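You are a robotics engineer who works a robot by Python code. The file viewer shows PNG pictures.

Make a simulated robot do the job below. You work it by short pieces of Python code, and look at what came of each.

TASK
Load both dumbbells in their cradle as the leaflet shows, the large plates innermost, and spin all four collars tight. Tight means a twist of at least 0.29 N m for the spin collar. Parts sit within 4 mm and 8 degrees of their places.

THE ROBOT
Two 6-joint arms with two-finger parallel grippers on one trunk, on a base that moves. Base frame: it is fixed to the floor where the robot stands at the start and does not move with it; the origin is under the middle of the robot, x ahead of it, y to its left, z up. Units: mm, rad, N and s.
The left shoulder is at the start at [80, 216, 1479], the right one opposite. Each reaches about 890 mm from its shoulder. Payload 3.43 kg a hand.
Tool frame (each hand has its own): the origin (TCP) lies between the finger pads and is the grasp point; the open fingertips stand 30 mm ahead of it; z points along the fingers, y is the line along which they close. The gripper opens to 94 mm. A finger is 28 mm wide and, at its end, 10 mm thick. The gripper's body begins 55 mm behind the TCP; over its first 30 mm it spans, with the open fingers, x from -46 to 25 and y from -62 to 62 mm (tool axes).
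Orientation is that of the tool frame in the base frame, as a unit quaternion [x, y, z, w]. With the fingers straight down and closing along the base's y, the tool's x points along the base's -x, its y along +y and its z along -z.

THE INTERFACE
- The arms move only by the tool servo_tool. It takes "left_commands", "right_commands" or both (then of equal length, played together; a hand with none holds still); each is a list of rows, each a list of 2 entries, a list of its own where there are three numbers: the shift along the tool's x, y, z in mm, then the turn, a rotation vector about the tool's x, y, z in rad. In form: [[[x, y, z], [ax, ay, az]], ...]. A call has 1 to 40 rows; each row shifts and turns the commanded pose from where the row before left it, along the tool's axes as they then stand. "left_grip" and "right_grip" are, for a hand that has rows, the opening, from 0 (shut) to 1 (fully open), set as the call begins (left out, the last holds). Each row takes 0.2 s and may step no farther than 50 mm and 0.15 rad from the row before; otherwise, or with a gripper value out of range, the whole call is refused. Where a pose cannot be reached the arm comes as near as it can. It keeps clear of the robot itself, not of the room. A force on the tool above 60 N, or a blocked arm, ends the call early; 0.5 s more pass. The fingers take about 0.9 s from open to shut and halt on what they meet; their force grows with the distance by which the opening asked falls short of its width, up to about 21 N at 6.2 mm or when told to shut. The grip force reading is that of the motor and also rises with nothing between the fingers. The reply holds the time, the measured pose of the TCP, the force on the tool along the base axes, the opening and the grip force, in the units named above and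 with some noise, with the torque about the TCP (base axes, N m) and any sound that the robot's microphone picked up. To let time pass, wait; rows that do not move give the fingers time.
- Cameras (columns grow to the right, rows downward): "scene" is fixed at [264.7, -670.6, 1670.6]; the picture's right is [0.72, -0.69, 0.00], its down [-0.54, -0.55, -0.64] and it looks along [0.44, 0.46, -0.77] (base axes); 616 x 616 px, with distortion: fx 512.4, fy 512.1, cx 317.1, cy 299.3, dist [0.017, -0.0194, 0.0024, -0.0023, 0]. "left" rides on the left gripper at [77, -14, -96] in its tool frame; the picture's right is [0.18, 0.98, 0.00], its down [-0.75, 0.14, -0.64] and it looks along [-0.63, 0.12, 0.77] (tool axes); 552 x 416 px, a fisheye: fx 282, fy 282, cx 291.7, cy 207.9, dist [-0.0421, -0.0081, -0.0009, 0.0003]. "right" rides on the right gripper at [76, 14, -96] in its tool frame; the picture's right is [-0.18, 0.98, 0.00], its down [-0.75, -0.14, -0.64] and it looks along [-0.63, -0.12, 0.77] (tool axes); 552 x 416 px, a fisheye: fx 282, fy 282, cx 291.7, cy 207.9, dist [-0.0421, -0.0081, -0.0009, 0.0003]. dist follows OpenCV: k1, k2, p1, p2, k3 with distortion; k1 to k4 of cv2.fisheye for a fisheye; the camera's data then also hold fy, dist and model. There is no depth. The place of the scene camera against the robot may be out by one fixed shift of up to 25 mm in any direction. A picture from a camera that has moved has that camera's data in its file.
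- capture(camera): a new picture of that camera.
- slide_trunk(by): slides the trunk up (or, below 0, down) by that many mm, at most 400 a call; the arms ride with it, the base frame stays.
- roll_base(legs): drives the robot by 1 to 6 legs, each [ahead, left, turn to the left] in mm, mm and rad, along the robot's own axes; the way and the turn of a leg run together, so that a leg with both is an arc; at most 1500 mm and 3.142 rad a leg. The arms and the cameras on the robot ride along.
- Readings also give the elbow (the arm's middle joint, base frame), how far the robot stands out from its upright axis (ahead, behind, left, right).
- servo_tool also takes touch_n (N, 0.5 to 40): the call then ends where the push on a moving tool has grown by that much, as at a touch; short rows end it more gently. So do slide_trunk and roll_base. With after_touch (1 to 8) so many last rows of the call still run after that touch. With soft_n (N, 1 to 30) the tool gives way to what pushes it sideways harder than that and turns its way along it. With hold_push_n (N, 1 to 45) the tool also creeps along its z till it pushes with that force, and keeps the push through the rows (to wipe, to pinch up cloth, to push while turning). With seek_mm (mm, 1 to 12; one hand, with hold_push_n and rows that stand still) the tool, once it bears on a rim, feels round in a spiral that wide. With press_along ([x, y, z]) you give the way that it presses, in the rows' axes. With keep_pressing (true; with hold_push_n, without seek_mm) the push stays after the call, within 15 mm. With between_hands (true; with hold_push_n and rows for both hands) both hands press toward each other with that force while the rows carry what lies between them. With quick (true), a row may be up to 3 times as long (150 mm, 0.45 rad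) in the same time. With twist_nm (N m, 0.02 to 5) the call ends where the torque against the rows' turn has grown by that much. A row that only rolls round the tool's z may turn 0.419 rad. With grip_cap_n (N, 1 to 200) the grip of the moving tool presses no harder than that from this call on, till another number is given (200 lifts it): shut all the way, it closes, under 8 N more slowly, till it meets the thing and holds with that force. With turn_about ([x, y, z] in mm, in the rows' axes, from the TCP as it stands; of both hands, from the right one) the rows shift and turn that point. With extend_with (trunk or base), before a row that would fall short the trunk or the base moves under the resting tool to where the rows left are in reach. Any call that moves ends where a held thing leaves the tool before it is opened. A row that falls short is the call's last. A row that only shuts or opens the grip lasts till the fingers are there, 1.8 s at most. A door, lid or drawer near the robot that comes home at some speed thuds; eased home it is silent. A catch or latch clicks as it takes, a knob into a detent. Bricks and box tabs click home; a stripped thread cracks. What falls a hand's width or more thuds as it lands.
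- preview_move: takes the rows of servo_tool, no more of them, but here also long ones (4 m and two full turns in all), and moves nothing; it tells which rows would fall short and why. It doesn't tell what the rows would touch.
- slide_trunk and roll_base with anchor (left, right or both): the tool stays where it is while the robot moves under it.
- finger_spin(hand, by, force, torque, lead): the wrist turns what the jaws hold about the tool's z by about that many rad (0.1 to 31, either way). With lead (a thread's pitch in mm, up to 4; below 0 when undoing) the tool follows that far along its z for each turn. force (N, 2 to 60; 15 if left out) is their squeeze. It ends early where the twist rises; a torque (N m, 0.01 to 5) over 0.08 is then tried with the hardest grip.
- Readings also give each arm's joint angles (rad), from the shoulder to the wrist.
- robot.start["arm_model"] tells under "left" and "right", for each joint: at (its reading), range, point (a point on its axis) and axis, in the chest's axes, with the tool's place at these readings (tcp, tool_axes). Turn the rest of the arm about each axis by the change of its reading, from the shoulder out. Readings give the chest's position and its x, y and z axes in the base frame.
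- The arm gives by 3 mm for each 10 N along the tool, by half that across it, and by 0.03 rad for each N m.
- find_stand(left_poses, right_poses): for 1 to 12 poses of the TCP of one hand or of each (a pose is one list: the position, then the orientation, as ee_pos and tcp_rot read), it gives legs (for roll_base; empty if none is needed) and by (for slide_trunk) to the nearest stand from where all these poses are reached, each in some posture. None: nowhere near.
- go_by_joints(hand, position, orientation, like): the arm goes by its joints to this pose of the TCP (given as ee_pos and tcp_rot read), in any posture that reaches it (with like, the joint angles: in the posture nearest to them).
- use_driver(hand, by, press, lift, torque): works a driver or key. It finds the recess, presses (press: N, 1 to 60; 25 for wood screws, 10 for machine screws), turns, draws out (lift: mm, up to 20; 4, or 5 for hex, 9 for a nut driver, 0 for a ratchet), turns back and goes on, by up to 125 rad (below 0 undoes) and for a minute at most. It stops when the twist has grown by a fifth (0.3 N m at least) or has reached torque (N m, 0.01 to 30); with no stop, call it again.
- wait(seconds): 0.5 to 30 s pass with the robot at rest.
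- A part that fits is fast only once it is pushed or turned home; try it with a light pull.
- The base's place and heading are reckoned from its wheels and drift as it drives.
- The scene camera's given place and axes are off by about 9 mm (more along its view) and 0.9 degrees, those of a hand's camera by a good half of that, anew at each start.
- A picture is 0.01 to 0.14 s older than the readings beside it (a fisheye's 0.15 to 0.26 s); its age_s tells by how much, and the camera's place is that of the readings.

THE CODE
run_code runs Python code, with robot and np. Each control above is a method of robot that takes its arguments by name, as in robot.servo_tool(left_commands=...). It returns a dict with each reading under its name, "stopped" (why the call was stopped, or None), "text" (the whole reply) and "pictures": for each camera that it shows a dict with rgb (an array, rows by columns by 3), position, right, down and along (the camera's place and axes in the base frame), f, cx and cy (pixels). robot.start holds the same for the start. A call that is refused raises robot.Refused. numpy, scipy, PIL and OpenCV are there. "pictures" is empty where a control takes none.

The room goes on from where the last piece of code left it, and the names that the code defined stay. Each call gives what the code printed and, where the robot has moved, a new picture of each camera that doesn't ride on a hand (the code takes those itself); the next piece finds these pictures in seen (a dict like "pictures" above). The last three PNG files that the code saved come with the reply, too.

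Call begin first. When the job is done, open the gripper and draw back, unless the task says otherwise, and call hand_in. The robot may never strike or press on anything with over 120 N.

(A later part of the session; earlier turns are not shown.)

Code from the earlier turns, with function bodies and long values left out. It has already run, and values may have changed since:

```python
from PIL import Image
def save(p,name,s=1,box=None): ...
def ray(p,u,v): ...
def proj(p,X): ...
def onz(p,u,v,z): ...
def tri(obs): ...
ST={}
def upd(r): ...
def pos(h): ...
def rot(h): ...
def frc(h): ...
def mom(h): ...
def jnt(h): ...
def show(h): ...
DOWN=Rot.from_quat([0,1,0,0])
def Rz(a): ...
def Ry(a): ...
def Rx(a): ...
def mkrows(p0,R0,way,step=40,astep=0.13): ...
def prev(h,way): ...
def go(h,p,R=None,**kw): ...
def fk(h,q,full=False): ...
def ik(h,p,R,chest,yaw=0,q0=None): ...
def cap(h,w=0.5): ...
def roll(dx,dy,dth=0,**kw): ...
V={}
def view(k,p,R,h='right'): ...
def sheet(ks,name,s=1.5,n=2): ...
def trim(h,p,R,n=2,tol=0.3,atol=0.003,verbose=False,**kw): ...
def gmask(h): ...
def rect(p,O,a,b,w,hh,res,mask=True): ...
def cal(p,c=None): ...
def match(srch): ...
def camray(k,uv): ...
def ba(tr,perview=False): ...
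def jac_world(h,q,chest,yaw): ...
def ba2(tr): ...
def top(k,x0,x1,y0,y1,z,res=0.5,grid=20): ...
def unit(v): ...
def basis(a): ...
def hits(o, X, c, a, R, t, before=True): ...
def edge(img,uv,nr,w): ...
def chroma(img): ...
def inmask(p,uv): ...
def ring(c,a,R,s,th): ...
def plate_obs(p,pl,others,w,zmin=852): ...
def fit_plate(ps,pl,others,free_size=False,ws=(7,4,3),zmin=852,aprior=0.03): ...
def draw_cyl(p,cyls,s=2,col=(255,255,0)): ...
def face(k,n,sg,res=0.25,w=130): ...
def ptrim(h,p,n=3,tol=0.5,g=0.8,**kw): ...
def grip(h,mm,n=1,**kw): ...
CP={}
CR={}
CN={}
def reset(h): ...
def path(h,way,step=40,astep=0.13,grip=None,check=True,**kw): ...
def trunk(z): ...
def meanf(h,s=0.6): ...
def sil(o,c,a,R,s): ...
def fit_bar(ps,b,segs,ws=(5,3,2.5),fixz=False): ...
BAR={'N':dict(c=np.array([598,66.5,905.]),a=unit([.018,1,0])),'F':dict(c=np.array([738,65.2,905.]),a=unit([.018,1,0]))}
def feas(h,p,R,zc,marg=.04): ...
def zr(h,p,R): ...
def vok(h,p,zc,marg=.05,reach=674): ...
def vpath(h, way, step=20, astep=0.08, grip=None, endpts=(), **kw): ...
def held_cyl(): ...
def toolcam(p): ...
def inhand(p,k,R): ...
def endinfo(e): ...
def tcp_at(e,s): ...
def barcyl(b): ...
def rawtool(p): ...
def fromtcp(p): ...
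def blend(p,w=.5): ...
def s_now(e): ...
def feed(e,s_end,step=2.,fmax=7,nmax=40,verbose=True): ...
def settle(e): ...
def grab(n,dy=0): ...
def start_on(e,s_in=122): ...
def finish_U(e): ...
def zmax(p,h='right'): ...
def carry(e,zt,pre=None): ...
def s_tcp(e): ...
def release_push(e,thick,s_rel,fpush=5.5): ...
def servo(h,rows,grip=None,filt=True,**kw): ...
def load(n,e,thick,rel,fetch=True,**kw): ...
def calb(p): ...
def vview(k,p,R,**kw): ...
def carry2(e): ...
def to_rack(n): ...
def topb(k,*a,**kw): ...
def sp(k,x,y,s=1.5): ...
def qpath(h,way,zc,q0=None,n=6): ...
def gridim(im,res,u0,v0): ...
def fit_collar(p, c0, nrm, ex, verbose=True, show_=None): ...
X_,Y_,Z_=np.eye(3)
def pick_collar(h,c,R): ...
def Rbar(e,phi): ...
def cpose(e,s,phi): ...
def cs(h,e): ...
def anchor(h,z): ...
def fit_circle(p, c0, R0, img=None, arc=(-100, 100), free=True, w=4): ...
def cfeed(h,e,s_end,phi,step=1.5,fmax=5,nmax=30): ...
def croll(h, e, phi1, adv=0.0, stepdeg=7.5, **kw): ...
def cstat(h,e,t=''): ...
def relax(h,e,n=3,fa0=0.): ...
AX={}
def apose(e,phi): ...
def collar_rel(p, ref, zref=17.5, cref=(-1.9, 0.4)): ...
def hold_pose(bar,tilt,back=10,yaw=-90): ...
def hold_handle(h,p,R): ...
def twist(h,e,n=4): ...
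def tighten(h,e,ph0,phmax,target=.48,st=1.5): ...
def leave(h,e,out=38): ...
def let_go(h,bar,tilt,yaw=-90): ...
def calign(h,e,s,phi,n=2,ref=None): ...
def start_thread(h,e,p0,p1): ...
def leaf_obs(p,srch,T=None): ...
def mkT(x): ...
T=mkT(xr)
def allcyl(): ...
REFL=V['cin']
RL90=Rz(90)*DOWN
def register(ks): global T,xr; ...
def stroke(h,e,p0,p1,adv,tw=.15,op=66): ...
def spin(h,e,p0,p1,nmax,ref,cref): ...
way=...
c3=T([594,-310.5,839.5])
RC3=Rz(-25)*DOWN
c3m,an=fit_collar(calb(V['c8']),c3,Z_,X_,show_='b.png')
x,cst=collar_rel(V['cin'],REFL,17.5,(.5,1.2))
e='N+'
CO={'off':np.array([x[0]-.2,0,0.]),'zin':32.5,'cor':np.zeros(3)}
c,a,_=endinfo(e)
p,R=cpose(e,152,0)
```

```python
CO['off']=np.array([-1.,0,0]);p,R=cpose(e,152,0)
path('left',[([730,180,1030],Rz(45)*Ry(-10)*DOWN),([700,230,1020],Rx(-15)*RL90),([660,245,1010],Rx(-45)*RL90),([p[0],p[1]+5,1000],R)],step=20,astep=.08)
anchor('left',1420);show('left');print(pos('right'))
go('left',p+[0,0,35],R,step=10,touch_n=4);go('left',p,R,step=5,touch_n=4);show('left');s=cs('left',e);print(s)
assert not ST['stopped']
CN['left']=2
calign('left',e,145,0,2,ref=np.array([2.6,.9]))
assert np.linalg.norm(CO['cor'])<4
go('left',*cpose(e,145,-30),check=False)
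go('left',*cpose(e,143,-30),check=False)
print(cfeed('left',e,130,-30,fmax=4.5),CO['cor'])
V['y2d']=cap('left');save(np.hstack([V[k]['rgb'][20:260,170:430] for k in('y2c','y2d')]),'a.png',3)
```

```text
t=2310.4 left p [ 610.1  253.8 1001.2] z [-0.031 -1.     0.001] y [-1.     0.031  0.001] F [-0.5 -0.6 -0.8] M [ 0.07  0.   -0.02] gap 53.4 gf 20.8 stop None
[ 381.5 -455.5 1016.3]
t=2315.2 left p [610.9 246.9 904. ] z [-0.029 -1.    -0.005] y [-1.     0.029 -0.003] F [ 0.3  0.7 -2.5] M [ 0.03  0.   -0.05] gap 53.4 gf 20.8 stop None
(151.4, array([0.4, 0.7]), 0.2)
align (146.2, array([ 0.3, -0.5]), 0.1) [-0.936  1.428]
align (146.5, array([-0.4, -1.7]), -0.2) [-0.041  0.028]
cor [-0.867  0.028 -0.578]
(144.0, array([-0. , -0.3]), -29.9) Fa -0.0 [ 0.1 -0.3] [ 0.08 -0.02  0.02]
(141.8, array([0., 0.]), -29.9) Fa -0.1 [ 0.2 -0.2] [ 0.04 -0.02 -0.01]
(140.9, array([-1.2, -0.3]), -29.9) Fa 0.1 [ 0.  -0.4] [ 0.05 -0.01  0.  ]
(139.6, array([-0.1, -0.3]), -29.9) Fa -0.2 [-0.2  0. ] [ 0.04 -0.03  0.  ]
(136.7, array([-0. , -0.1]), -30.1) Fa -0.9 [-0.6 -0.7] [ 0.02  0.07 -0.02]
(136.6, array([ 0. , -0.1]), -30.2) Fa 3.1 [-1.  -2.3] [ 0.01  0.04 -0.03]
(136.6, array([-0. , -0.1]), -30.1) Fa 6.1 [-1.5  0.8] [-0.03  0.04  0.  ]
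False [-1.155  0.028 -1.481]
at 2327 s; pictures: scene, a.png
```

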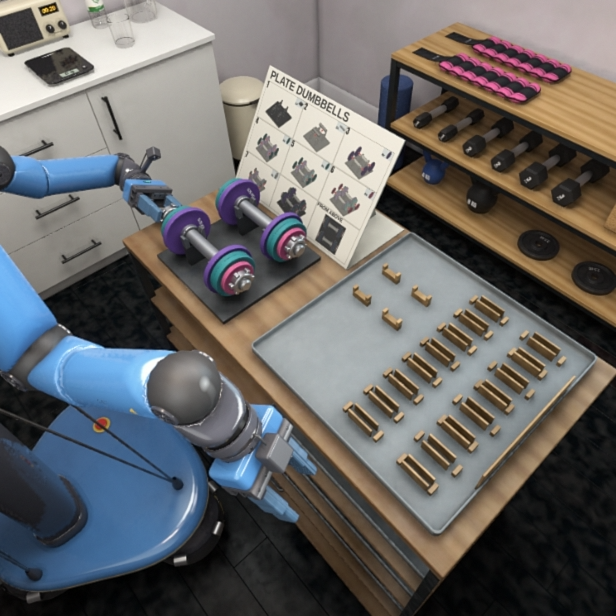

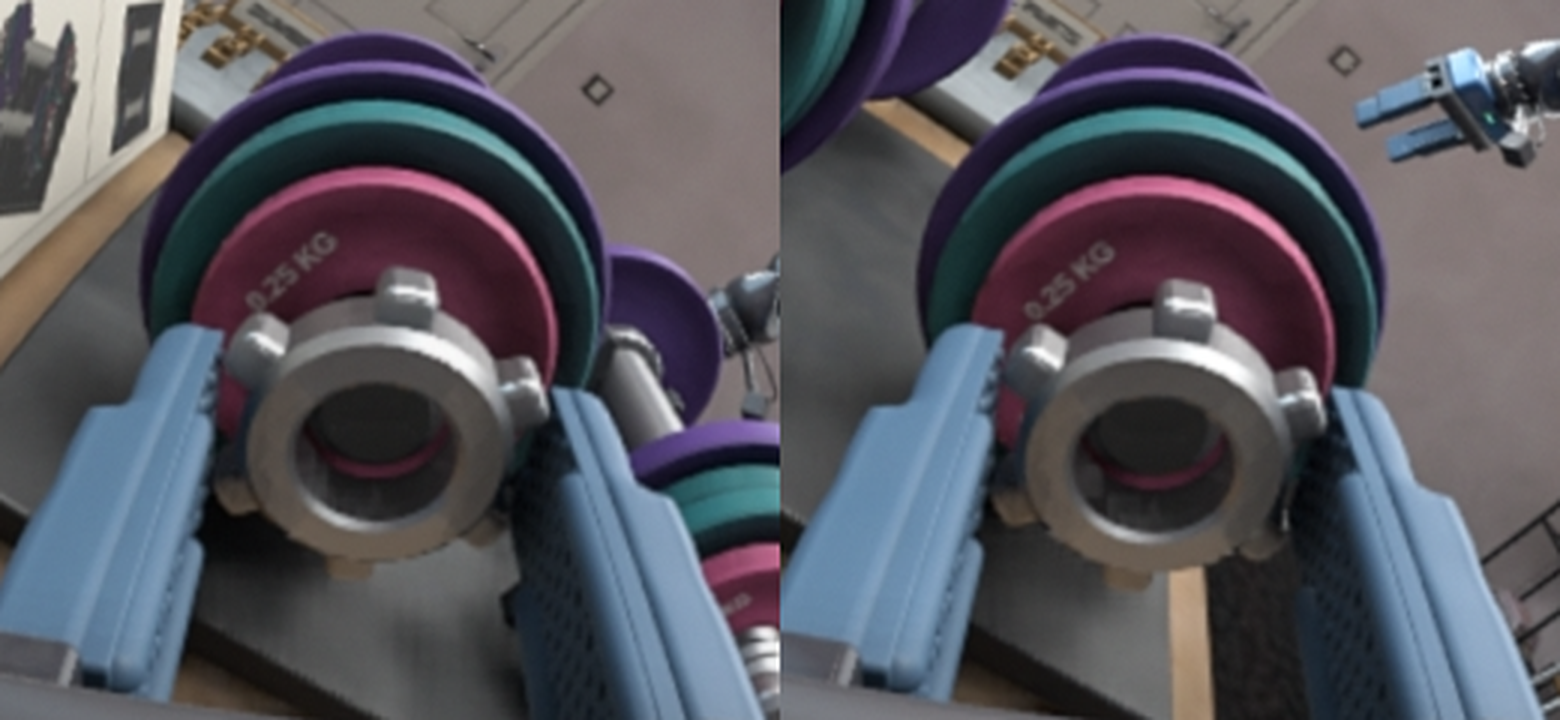

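```python
ok=start_thread('left',e,-30,30);print(ok)
X=CP['left']+CR['left'].apply(CO['off'])-c;lat=X-(X@a)*a;print(X@a-32.5,lat,cs('left',e))
assert ok
sm=cs('left',e)
AX['s']=sm[0]+.9;AX['lat']=(lat+np.array([sm[1][0],0,sm[1][1]]))/2;CO['off']=np.zeros(3)
print(spin('left',e,-30,30,26,V['y4l'],(.5,1.2)))
V['y8']=cap('left');cstat('left',e);save(V['y8'],'a.png',3,(170,20,430,260))
```

```text
(136.3, array([ 0.2, -0.2]), -10.1) Fa 4.2 [-0.3 -0.3] twist 0.028 gap 53.1
 (136.3, array([-0.7, -1.2]), 9.9) Fa 4.2 [ 0.  -0.5] twist 0.053 gap 53.1
 (136.0, array([-0.4, -1.2]), 29.8) Fa 4.1 [-0.2 -0.4] twist 0.072 gap 53.1
pull (136.0, array([-0.5, -1.2]), 29.8) Fa 0.3 [0.3 2.2] twist 0.056 gap 53.1
pull (136.0, array([-0.5, -1.2]), 29.8) Fa -2.9 [0.2 1.8] twist 0.051 gap 53.1
pull (136.0, array([-0.5, -1.2]), 29.8) Fa -4.1 [-1.2  2.3] twist 0.055 gap 53.1
True
136.4239120471248 [ 0.028 -0.001 -1.263] (136.0, array([-0.5, -1.2]), 29.9)
(136.2, array([ 0.1, -1.8]), 29.9) s 135.8 gap 53.6 F0 [-0.7 -0.1  1. ] F1 [0.3 0.3 2.3] tw -0.05 -0.01 [-0.2 -1.1]
(134.8, array([1.1, 0. ]), 29.8) s 134.8 gap 53.3 F0 [-0.4  0.6  1.1] F1 [-0.6  0.1  1.9] tw -0.01 0.03 [-0.3 -1. ]
(133.6, array([ 0.6, -0.5]), 30.3) s 133.7 gap 53.2 F0 [-0.2  0.1  0.7] F1 [-0.8 -0.1  4.8] tw -0.00 0.04 [-0.3 -0.9]
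(132.9, array([-0.2,  0.1]), 30.3) s 132.7 gap 53.5 F0 [-0.2 -0.1  0.3] F1 [ 2.1 -1.9  0.7] tw -0.04 0.01 [-0.3 -0.9]
   in hand [-0.   1.3 17.4] 0.038
(132.6, array([0.1, 0.9]), 29.9) s 131.6 gap 53.5 F0 [-0.1 -0.2  1.4] F1 [-0.3  0.3  0.7] tw -0.00 0.01 [-0.3 -0.8]
(131.9, array([ 0.3, -1.3]), 29.7) s 130.5 gap 53.4 F0 [-0.3 -0.2  1.1] F1 [ 1.   1.8 -0. ] tw -0.01 0.03 [-0.2 -0.8]
(130.5, array([1.3, 0.5]), 29.8) s 129.5 gap 53.4 F0 [-1.   0.1  0. ] F1 [-0.6 -0.2 -3.7] tw -0.01 0.04 [-0.3 -0.9]
(130.5, array([-0.3, -1. ]), 30.1) s 128.4 gap 53.5 F0 [1.7 1.7 1.9] F1 [ 1.5  1.6 -0. ] tw 0.02 -0.01 [-0.2 -0.8]
   in hand [ 0.4  1.3 18.6] 0.062
(128.1, array([ 1.5, -1.4]), 29.9) s 127.4 gap 53.5 F0 [-2.3 -1.2  1. ] F1 [ 1.6 -2.3  0.1] tw -0.02 0.06 [-0.2 -0.8]
(127.6, array([-0.7, -0.1]), 30.2) s 126.3 gap 53.4 F0 [-0.5  0.1  1.4] F1 [0.2 0.4 1.2] tw -0.02 0.03 [-0.2 -0.7]
(125.6, array([ 0.1, -0.9]), 29.8) s 125.2 gap 53.6 F0 [ 2.5 -1.8  1.8] F1 [ 0.9 -3.   2.3] tw -0.05 0.06 [-0.1 -0.6]
(125.7, array([-0.5,  0.3]), 29.8) s 124.2 gap 53.5 F0 [-0.4 -0.2  1.2] F1 [ 2.3 -2.1  2.3] tw 0.03 0.02 [-0.1 -0.5]
   in hand [-0.1  1.3 17.5] 0.056
(125.3, array([-0.4, -0.5]), 29.8) s 123.1 gap 53.6 F0 [-0.3 -0.3  1. ] F1 [1.8 1.  0.9] tw 0.01 -0.02 [-0.  -0.4]
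(124.1, array([-0.4, -1.2]), 29.7) s 122.1 gap 53.6 F0 [-0.8 -0.1  1.7] F1 [-0.6 -0.1  0.3] tw -0.02 0.01 [-0.1 -0.4]
(122.5, array([-0. , -0.7]), 30.0) s 121.0 gap 53.4 F0 [-0.3 -0.2  1.5] F1 [ 1.2 -1.7 -0.2] tw -0.03 0.03 [-0.  -0.3]
(122.3, array([ 1., -1.]), 29.8) s 119.9 gap 53.4 F0 [-0.9  0.1 -0.1] F1 [-0.6 -0.1  0.1] tw -0.02 0.01 [-0.1 -0.3]
   in hand [ 0.4  1.2 17.9] 0.187
(120.3, array([-0.9,  0.2]), 30.1) s 118.9 gap 53.5 F0 [-0.1  0.3  1.4] F1 [0.8 1.6 4.3] tw -0.03 0.04 [-0.1 -0.1]
(118.0, array([ 0.4, -1.5]), 30.2) s 117.8 gap 53.2 F0 [-0.6 -0.2  1.3] F1 [ 1.8 -1.6  2. ] tw -0.01 0.06 [-0. -0.]
(118.2, array([-0.1,  0. ]), 29.9) s 116.8 gap 53.4 F0 [-0.5  0.1  1.5] F1 [1.4 1.3 1.9] tw -0.01 0.00 [-0.   0.1]
(117.1, array([ 0.3, -0.5]), 29.7) s 115.7 gap 53.5 F0 [-0.   0.7  1.2] F1 [-0.   0.   1.5] tw -0.04 0.01 [-0.   0.1]
   in hand [-0.8  1.2 16.9] 0.186
(116.8, array([-1.1,  0.3]), 30.0) s 114.6 gap 53.3 F0 [-0.2  0.1  1.7] F1 [-0.2 -0.1  1.1] tw -0.01 0.02 [-0.   0.2]
(114.2, array([0.9, 0.1]), 30.3) s 113.6 gap 53.3 F0 [-0.2  0.3  1.3] F1 [-2.1 -1.2  0.9] tw 0.05 0.03 [-0.1  0.3]
(114.9, array([ 0.4, -0.9]), 30.1) s 112.5 gap 53.4 F0 [-0.4  0.1  1. ] F1 [-1.2  0.3 -0.1] tw -0.02 -0.00 [-0.1  0.3]
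STOP stopped in row 3 (left hand): the torque grew by the amount asked; the commanded pose is now the measured one
(113.1, array([-0.8, -0.4]), -20.7) s 111.5 gap 53.5 F0 [-0.4  0.1  1.1] F1 [ 0.2 -0.2  0.8] tw 0.01 0.11 [-0.1  0.4]
23
 (113.1, array([-0.7, -0.4]), -20.7) Fa 0.2 [0.6 1.6] twist 0.057 gap 53.5
at 2518 s; pictures: scene, a.png
```

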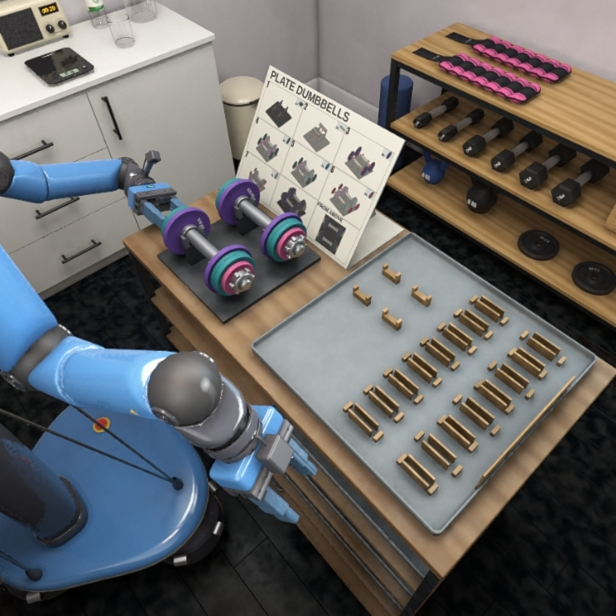

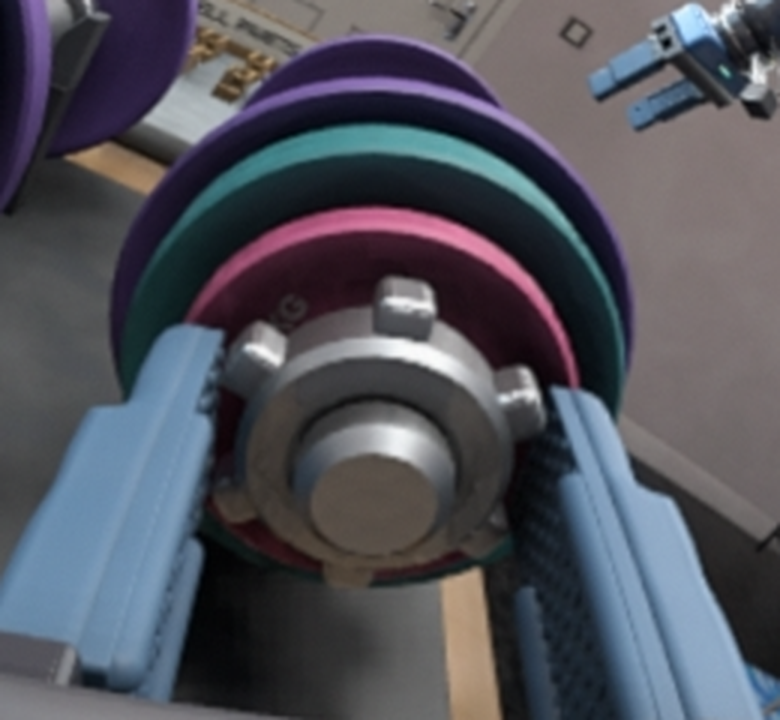

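```python
reset('right');grip('left',66);ph=cs('left',e)[2]
p,R=hold_pose('N',22,yaw=90);p2,_=hold_pose('N',22,120,yaw=90);p1,_=hold_pose('N',22,55,yaw=90)
way=[([620,-330,1030],Rz(-35)*Ry(-35)*Rz(50)*DOWN),([660,-80,1045],Rz(0)*Ry(-35)*Rz(90)*DOWN),([620,63,1030],Ry(-10)*R),(p1,R)]
qpath('right',[(CP['right'],CR['right'])]+way+[(p,R)],1420)
t=prev('right',way+[(p,R)])['text']
assert t.startswith('every')
path('right',way,step=25,astep=.1,grip=52/94);show('right');show('left')
CN['right']=1;go('right',p1-R.apply([0,0,3]),R);go('right',p1,R)
V['hr']=cap('right');save(draw_cyl(calb(V['hr']),barcyl(BAR['N']),1.5),'a.png')
b2=dict(BAR['N']);print(fit_bar([calb(V['hr'])],b2,[(-35,20,14)],fixz=True),b2,BAR['N'])
```

```text
[ 620. -330. 1030.] [ 0.56  0.05  2.08 -0.02 -1.52 -0.84] err 0.0 elbow [ 281. -106. 1060.]
[ 660.  -80. 1045.] [-0.   -0.02  2.22  0.01 -1.59 -1.58] err 0.0 elbow [ 263.  -76. 1057.]
[ 620.   63. 1030.] [-0.49 -0.03  2.19 -0.25 -1.66 -1.15] err 0.0 elbow [ 258.  -64. 1057.]
[584.605  63.717 953.676] [-0.49 -0.1   2.06 -0.18 -1.63 -1.1 ] err 0.0 elbow [ 235.  -75. 1056.]
[601.454  63.18  911.952] [-0.47 -0.08  1.91 -0.18 -1.49 -1.1 ] err 0.0 elbow [ 240.  -73. 1056.]
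every row is in reach
t=2526.6 right p [582.9  63.3 953.6] z [ 0.376 -0.008 -0.926] y [-0.926  0.032 -0.376] F [-0.1  0.4  0.1] M [ 0.02 -0.01  0.01] gap 52.1 gf 0.1 stop None
t=2526.6 left p [608.6 209.8 902.4] z [-0.029 -1.     0.002] y [-0.937  0.028  0.347] F [-0.4  0.7  0.6] M [-0.02  0.03  0.04] gap 66.3 gf 0.0 stop None
(array([13.972]), 41, np.float64(0.09944743383557965)) {'c': array([603.769,  63.09 , 902.18 ]), 'a': array([0.029, 1.   , 0.   ])} {'c': array([604.698,  63.061, 902.18 ]), 'a': array([0.032, 0.999, 0.   ])}
at 2528 s; pictures: scene, a.png
```

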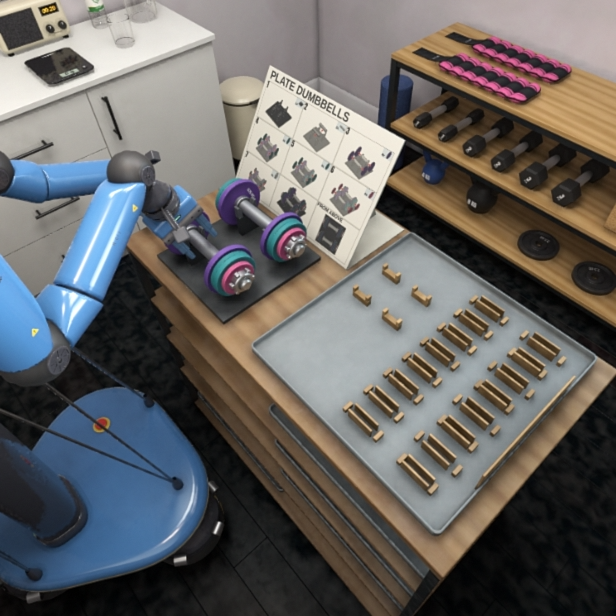

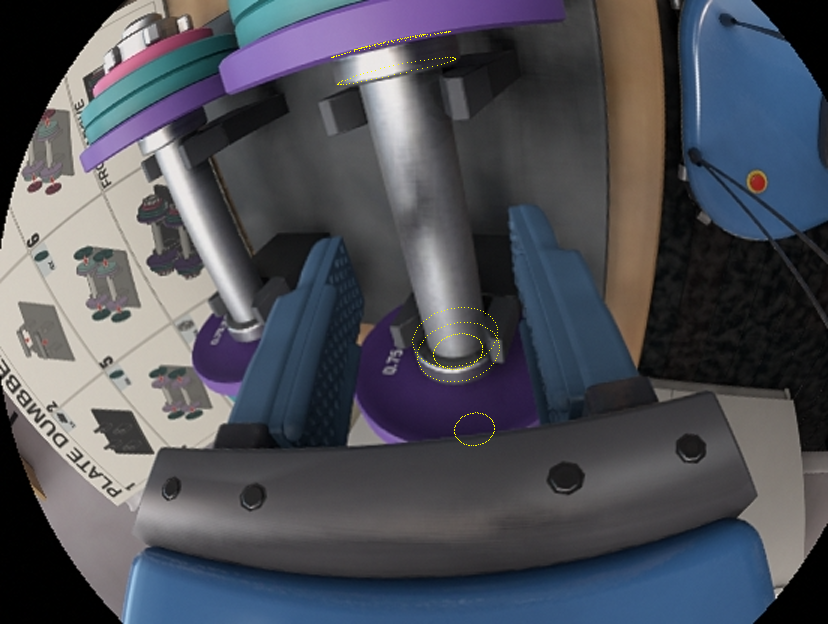

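```python
hold_handle('right',p+[-.7,0,0],R)
AX['s']=113.5;AX['lat']=np.array([-.1,0,0.]);CN['left']=1
for ds in(2,1,0):
    pp,RR=apose(e,ph+1);go('left',pp+a*ds,RR,check=False)
grip('left',0);cstat('left',e)
V['t0']=cap('left',0)
print(tighten('left',e,ph+1,30))
V['t1']=cap('left',0)
save(np.hstack([V[k]['rgb'][20:260,170:430] for k in('t0','t1')]),'a.png',3)
```

```text
t=2531.3 right p [601.2  61.5 910.3] z [ 0.373 -0.007 -0.928] y [-0.927  0.029 -0.373] F [-1.7  0.6 -0.2] M [-0.06 -0.04  0.13] gap 28.1 gf 21.0 stop None
[-2.13  0.3  -0.16]
[-2.53 -1.76 -0.01]
[ 0.65 -2.2   0.74]
 (112.2, array([0.6, 0.3]), -19.6) Fa 0.5 [-0.9  0. ] twist 0.141 gap 53.7
phi -19.3 meas -19.6 twist 0.165 other -0.087 [-0.9  0.8  0.2]
phi -17.8 meas -18.2 twist 0.190 other -0.093 [-2.   0.6 -1. ]
phi -16.3 meas -16.8 twist 0.238 other -0.112 [-1.2 -0.1 -0.3]
phi -14.8 meas -15.6 twist 0.401 other -0.233 [0.  0.  2.3]
phi -13.3 meas -14.1 twist 0.404 other -0.204 [-0.9  1.9  1. ]
phi -11.8 meas -12.8 twist 0.505 other -0.255 [-3.3  0.9  1.2]
(True, -11.8)
at 2549 s; pictures: scene, a.png
```

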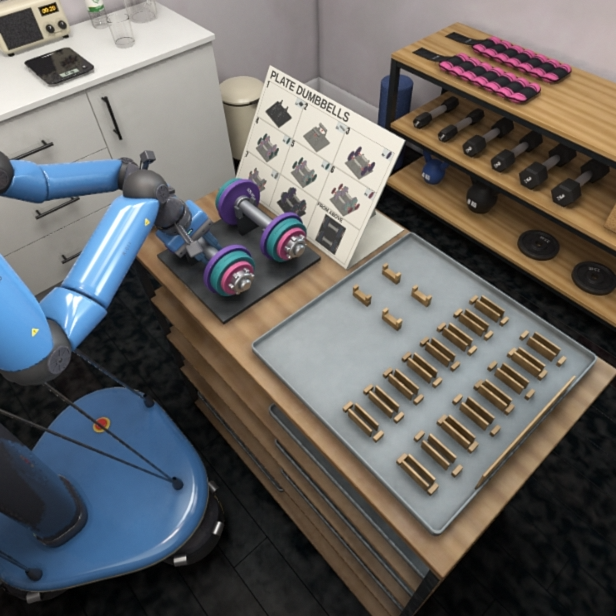

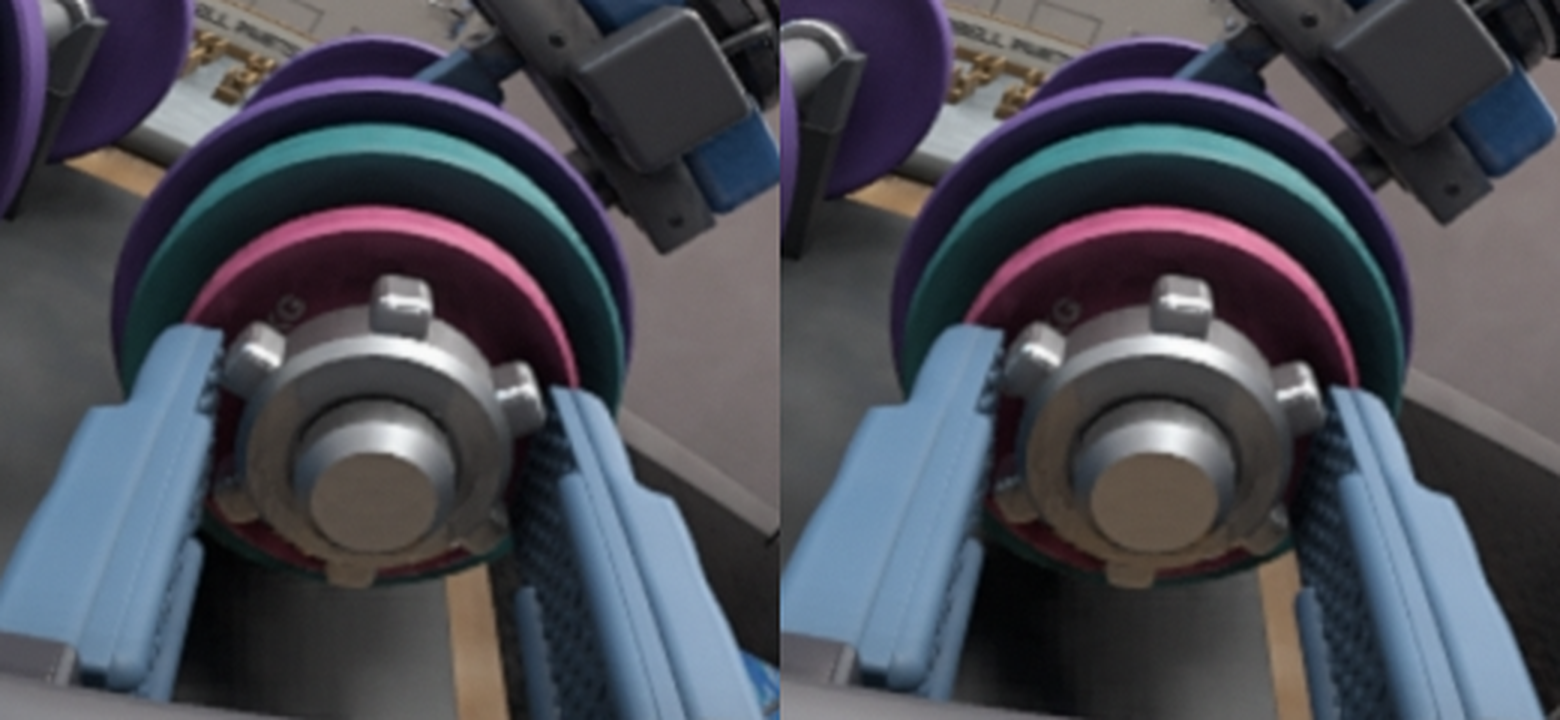

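```python
grip('left',68)
grip('right',52);reset('right')
r=go('right',p1,R,step=8,touch_n=5);assert not r['stopped']
path('right',way[-2::-1]+[([400,-450,1020],Rz(-65)*Ry(-30)*DOWN)],step=25,astep=.1,grip=None);grip('right',94)
leave('left',e)
anchor('left',1495)
path('left',[([660,245,1020],Rx(-45)*RL90),([700,230,1020],Rx(-15)*RL90),([690,200,1020],Rz(45)*DOWN)],step=25,astep=.1,grip=1)
cy=BAR['N']['c'][1]
view('f1',[660,cy+112+11,1020],DOWN,'left')
view('f2',[790,cy+108+11,1020],DOWN,'left')
view('f3',[660,cy-112+11,1020],DOWN,'left')
view('f4',[770,cy-116+11,1020],DOWN,'left')
view('f5',[660,cy+11,1020],DOWN,'left')
view('f6',[790,cy+11,1020],DOWN,'left')
def crop(k,s=3): return np.array(Image.fromarray(V[k]['rgb'][0:190,130:400]).resize((270*s,190*s),Image.LANCZOS))
save(np.vstack([np.hstack([crop(k) for k in r if k in V]) for r in(['f1','f2'],['f3','f4'])]),'a.png')
sheet(['f5','f6'],'b.png')
```

```text
f1 [0.3   0.639 0.2  ] [ 0.    -0.229  0.115] [158.0, 141.4, 1492.4]
f2 [ 0.    -1.161  0.2  ] [ 0.     0.    -0.229] [157.7, 140.2, 1493.4]
f3 [ 0.4   -0.661 -0.6  ] [ 0.     0.    -0.229] [157.4, 139.8, 1493.4]
f4 left hand would fall short: row 2 (row 2: the arm is stretched; short by 40.0 mm and 0.0 rad; the last pose is in reach with the trunk moved by -100.0 mm; with extend_with the robot looks for a place from which the rows are in reach)
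f5 [ 0.2    0.239 -1.2  ] [ 0.     0.    -0.229] [157.5, 140.6, 1493.4]
f6 [-0.7   -1.161  2.5  ] [0.115 0.115 0.229] [158.1, 140.0, 1493.4]
Traceback (most recent call last):
  File "code108", line 17, in <module>
    save(np.vstack([np.hstack([crop(k) for k in r if k in V]) for r in(['f1','f2'],['f3','f4'])]),'a.png')
         ~~~~~~~~~^^^^^^^^^^^^^^^^^^^^^^^^^^^^^^^^^^^^^^^^^^^^^^^^^^^^^^^^^^^^^^^^^^^^^^^^^^^^^^^
ValueError: all the input array dimensions except for the concatenation axis must match exactly, but along dimension 1, the array at index 0 has size 1620 and the array at index 1 has size 810
at 2584 s; pictures: scene
```

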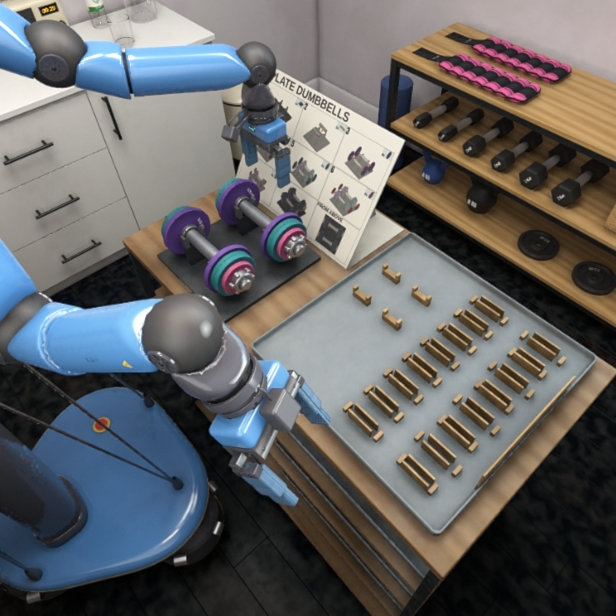

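```python
view('f4',[700,cy-116+11,1020],DOWN,'left')
save(np.vstack([np.hstack([crop(k) for k in r]) for r in(['f1','f2'],['f3','f4'])]),'a.png')
save(np.hstack([topb('f5',560,650,-90,215,908,.3,10),topb('f6',700,790,-90,215,908,.3,10)]),'b.png')
```

```text
f4 [1.4   0.239 1.2  ] [0.115 0.    0.229] [157.4, 139.7, 1493.4]
at 2585 s; pictures: scene, a.png, b.png
```

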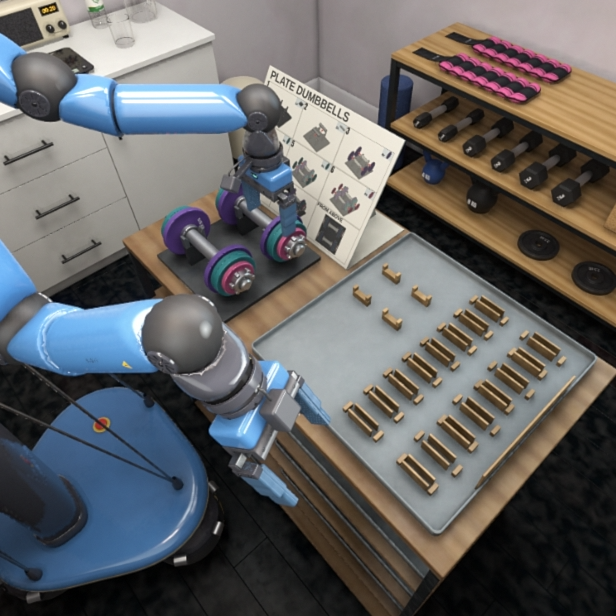

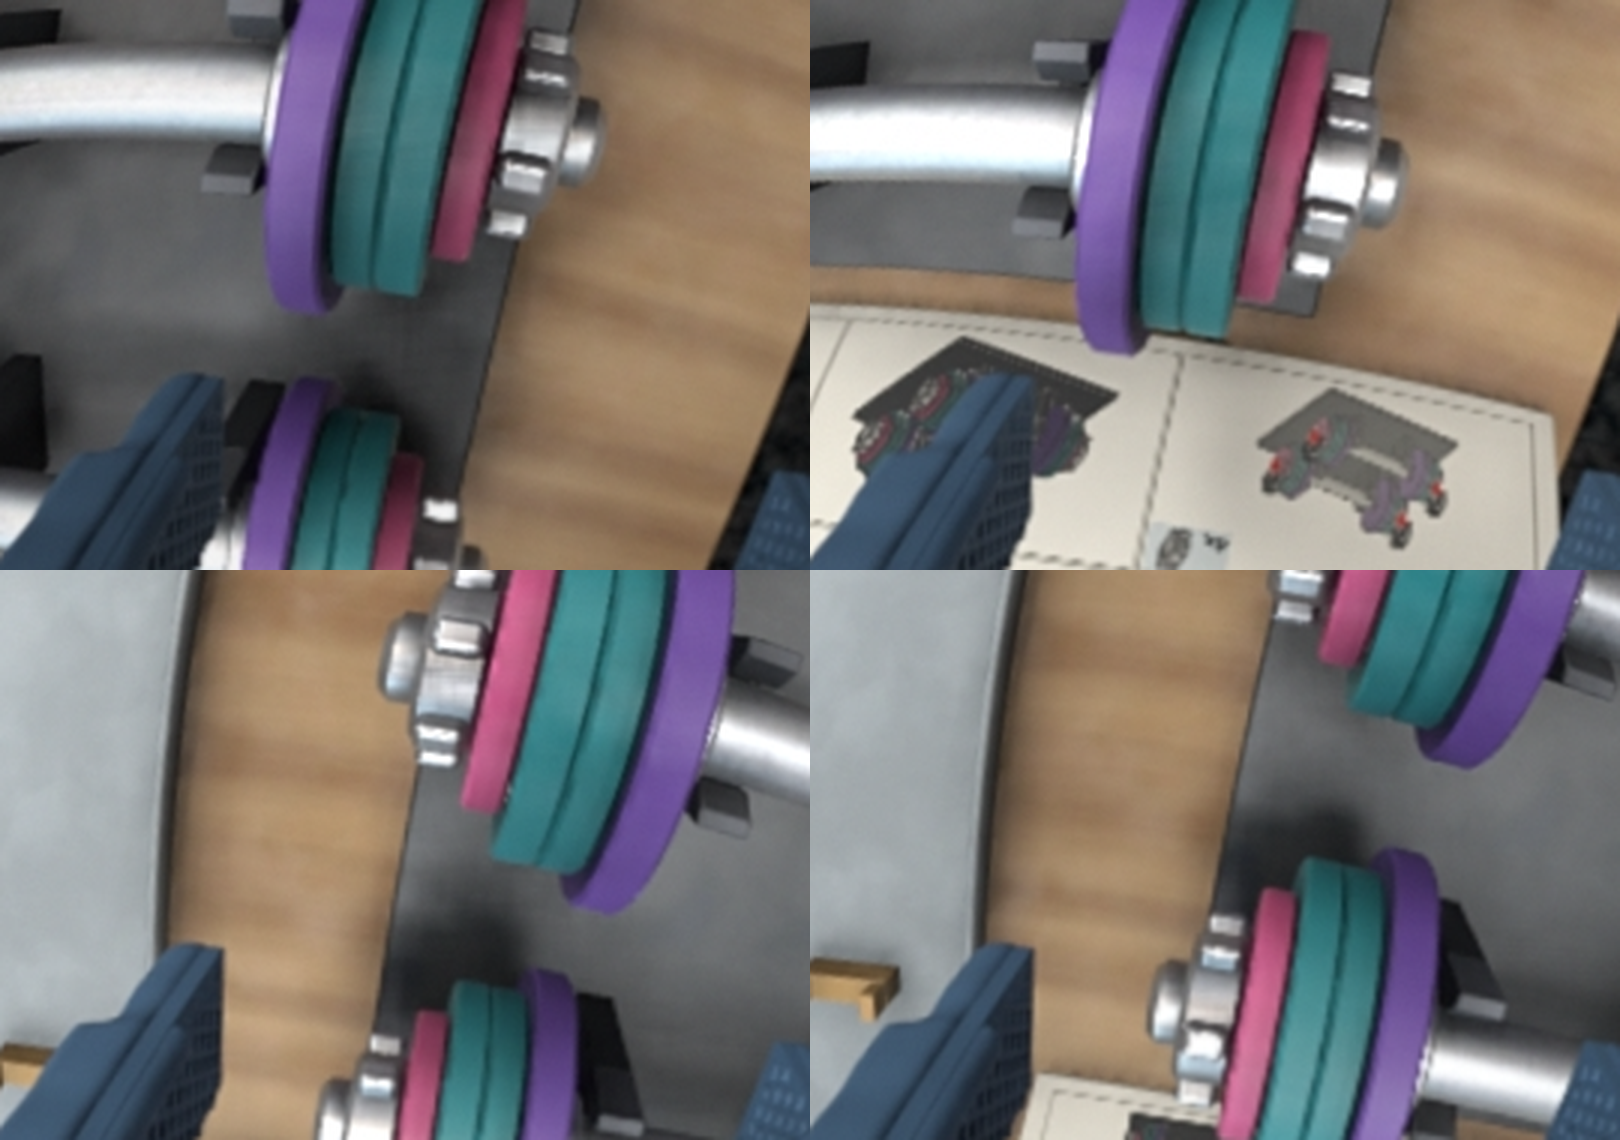

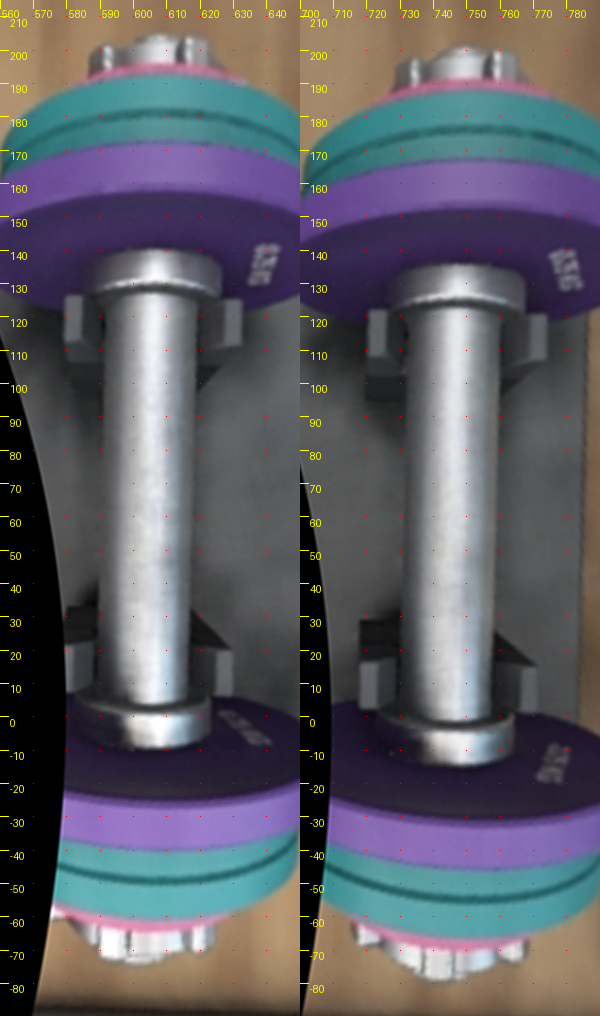

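```python
r = path('left',[([680,150,1045],Ry(-15)*DOWN),([520,380,1060],Rz(15)*Ry(-30)*DOWN)],step=30,astep=.12)
r = robot.wait(seconds=1.0)
print(r['text'])
```

```text
time_s: 2590.4
left_ee_pos: [518.6, 379.8, 1061.4]
left_tcp_rot: [-0.124, 0.958, 0.034, 0.256]
left_force: [0.2, 0.3, -0.7]
left_mean force: [0.26, -0.11, 0.23]
left_moment: [0.01, 0.01, 0.04]
left_finger_gap: 93.8
left_grip_force: 0.2
left_joint angles: [0.0, -0.463, 0.0, 2.423, -0.136, -1.452, 0.253]
left_elbow: [110.3, 357.5, 1151.8]
right_ee_pos: [400.4, -450.3, 1091.3]
right_tcp_rot: [0.52, 0.814, -0.138, 0.22]
right_force: [-0.1, -1.2, 0.7]
right_mean force: [0.21, 0.1, 0.1]
right_moment: [0.02, 0.03, 0.01]
right_finger_gap: 94.0
right_grip_force: 0.1
right_joint angles: [1.152, -0.051, 0.0, 2.187, 0.017, -1.609, -0.021]
right_elbow: [239.6, -91.4, 1129.3]
trunk travel left (down, up): [-826.0, 14.0]
robot x, y, heading: [156.8, 140.1, -0.014]
stands out: [399.0, 391.0, 374.0, 637.0]
chest position: [157.3, 140.3, 1493.4]
chest axes: [[0.9999, -0.0129, 0.0], [0.0129, 0.9999, 0.0], [0.0, 0.0, 1.0]]
at 2590 s; pictures: scene
```

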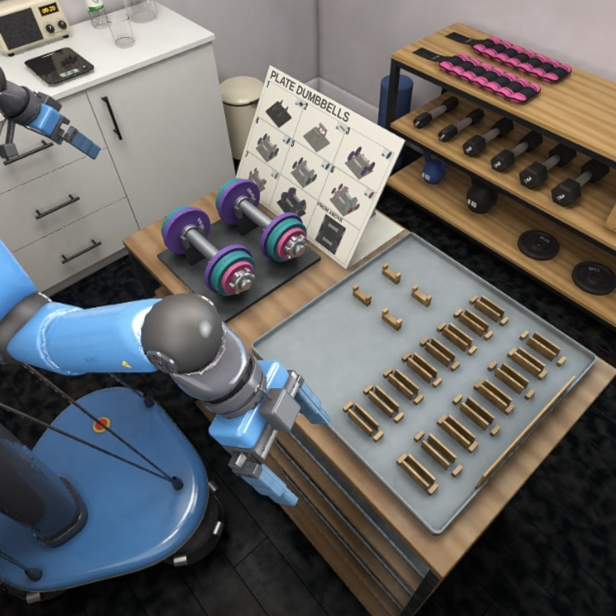

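```python
from PIL import Image
s = robot.capture(camera='scene')['pictures']['scene']['rgb']
Image.fromarray(s).crop((140,50,420,330)).resize((1120,1120),Image.LANCZOS).save('/tmp/final_scene.png')
l = robot.capture(camera='left')['pictures']['left']['rgb']
Image.fromarray(l).resize((1104,832),Image.LANCZOS).save('/tmp/final_left.png')
```

```text
at 2590 s; pictures: final_scene.png, final_left.png
```

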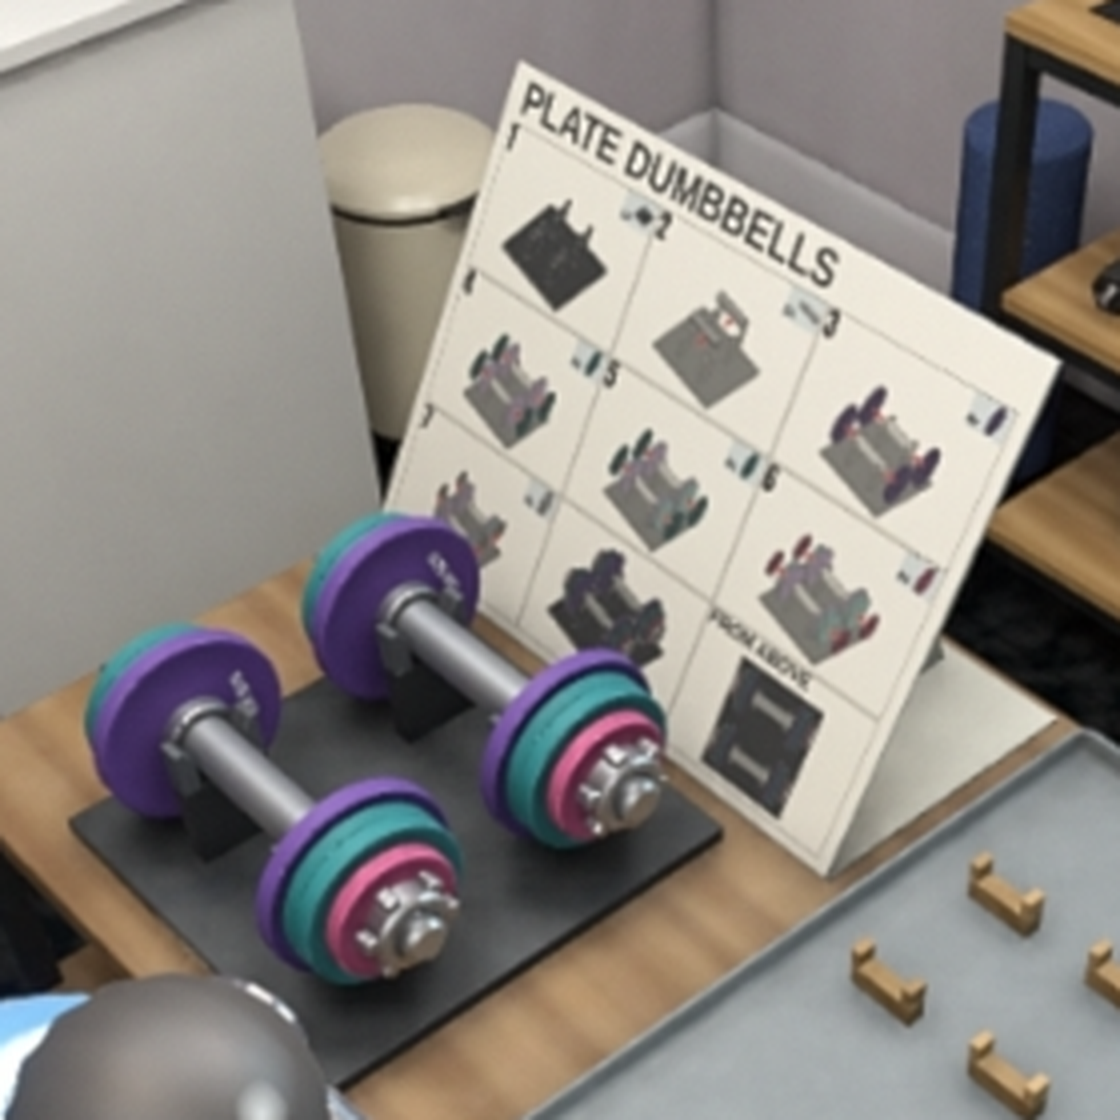

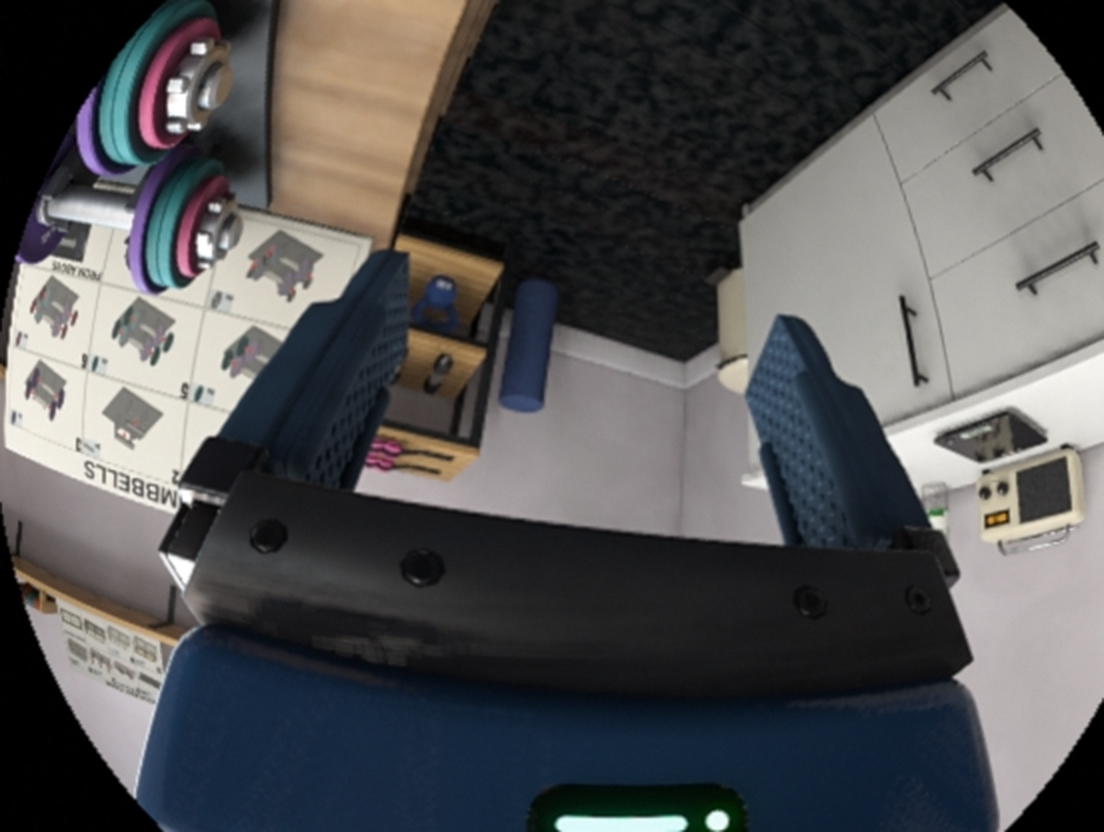

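Request:
hand_in()

```text
Handed in.
```

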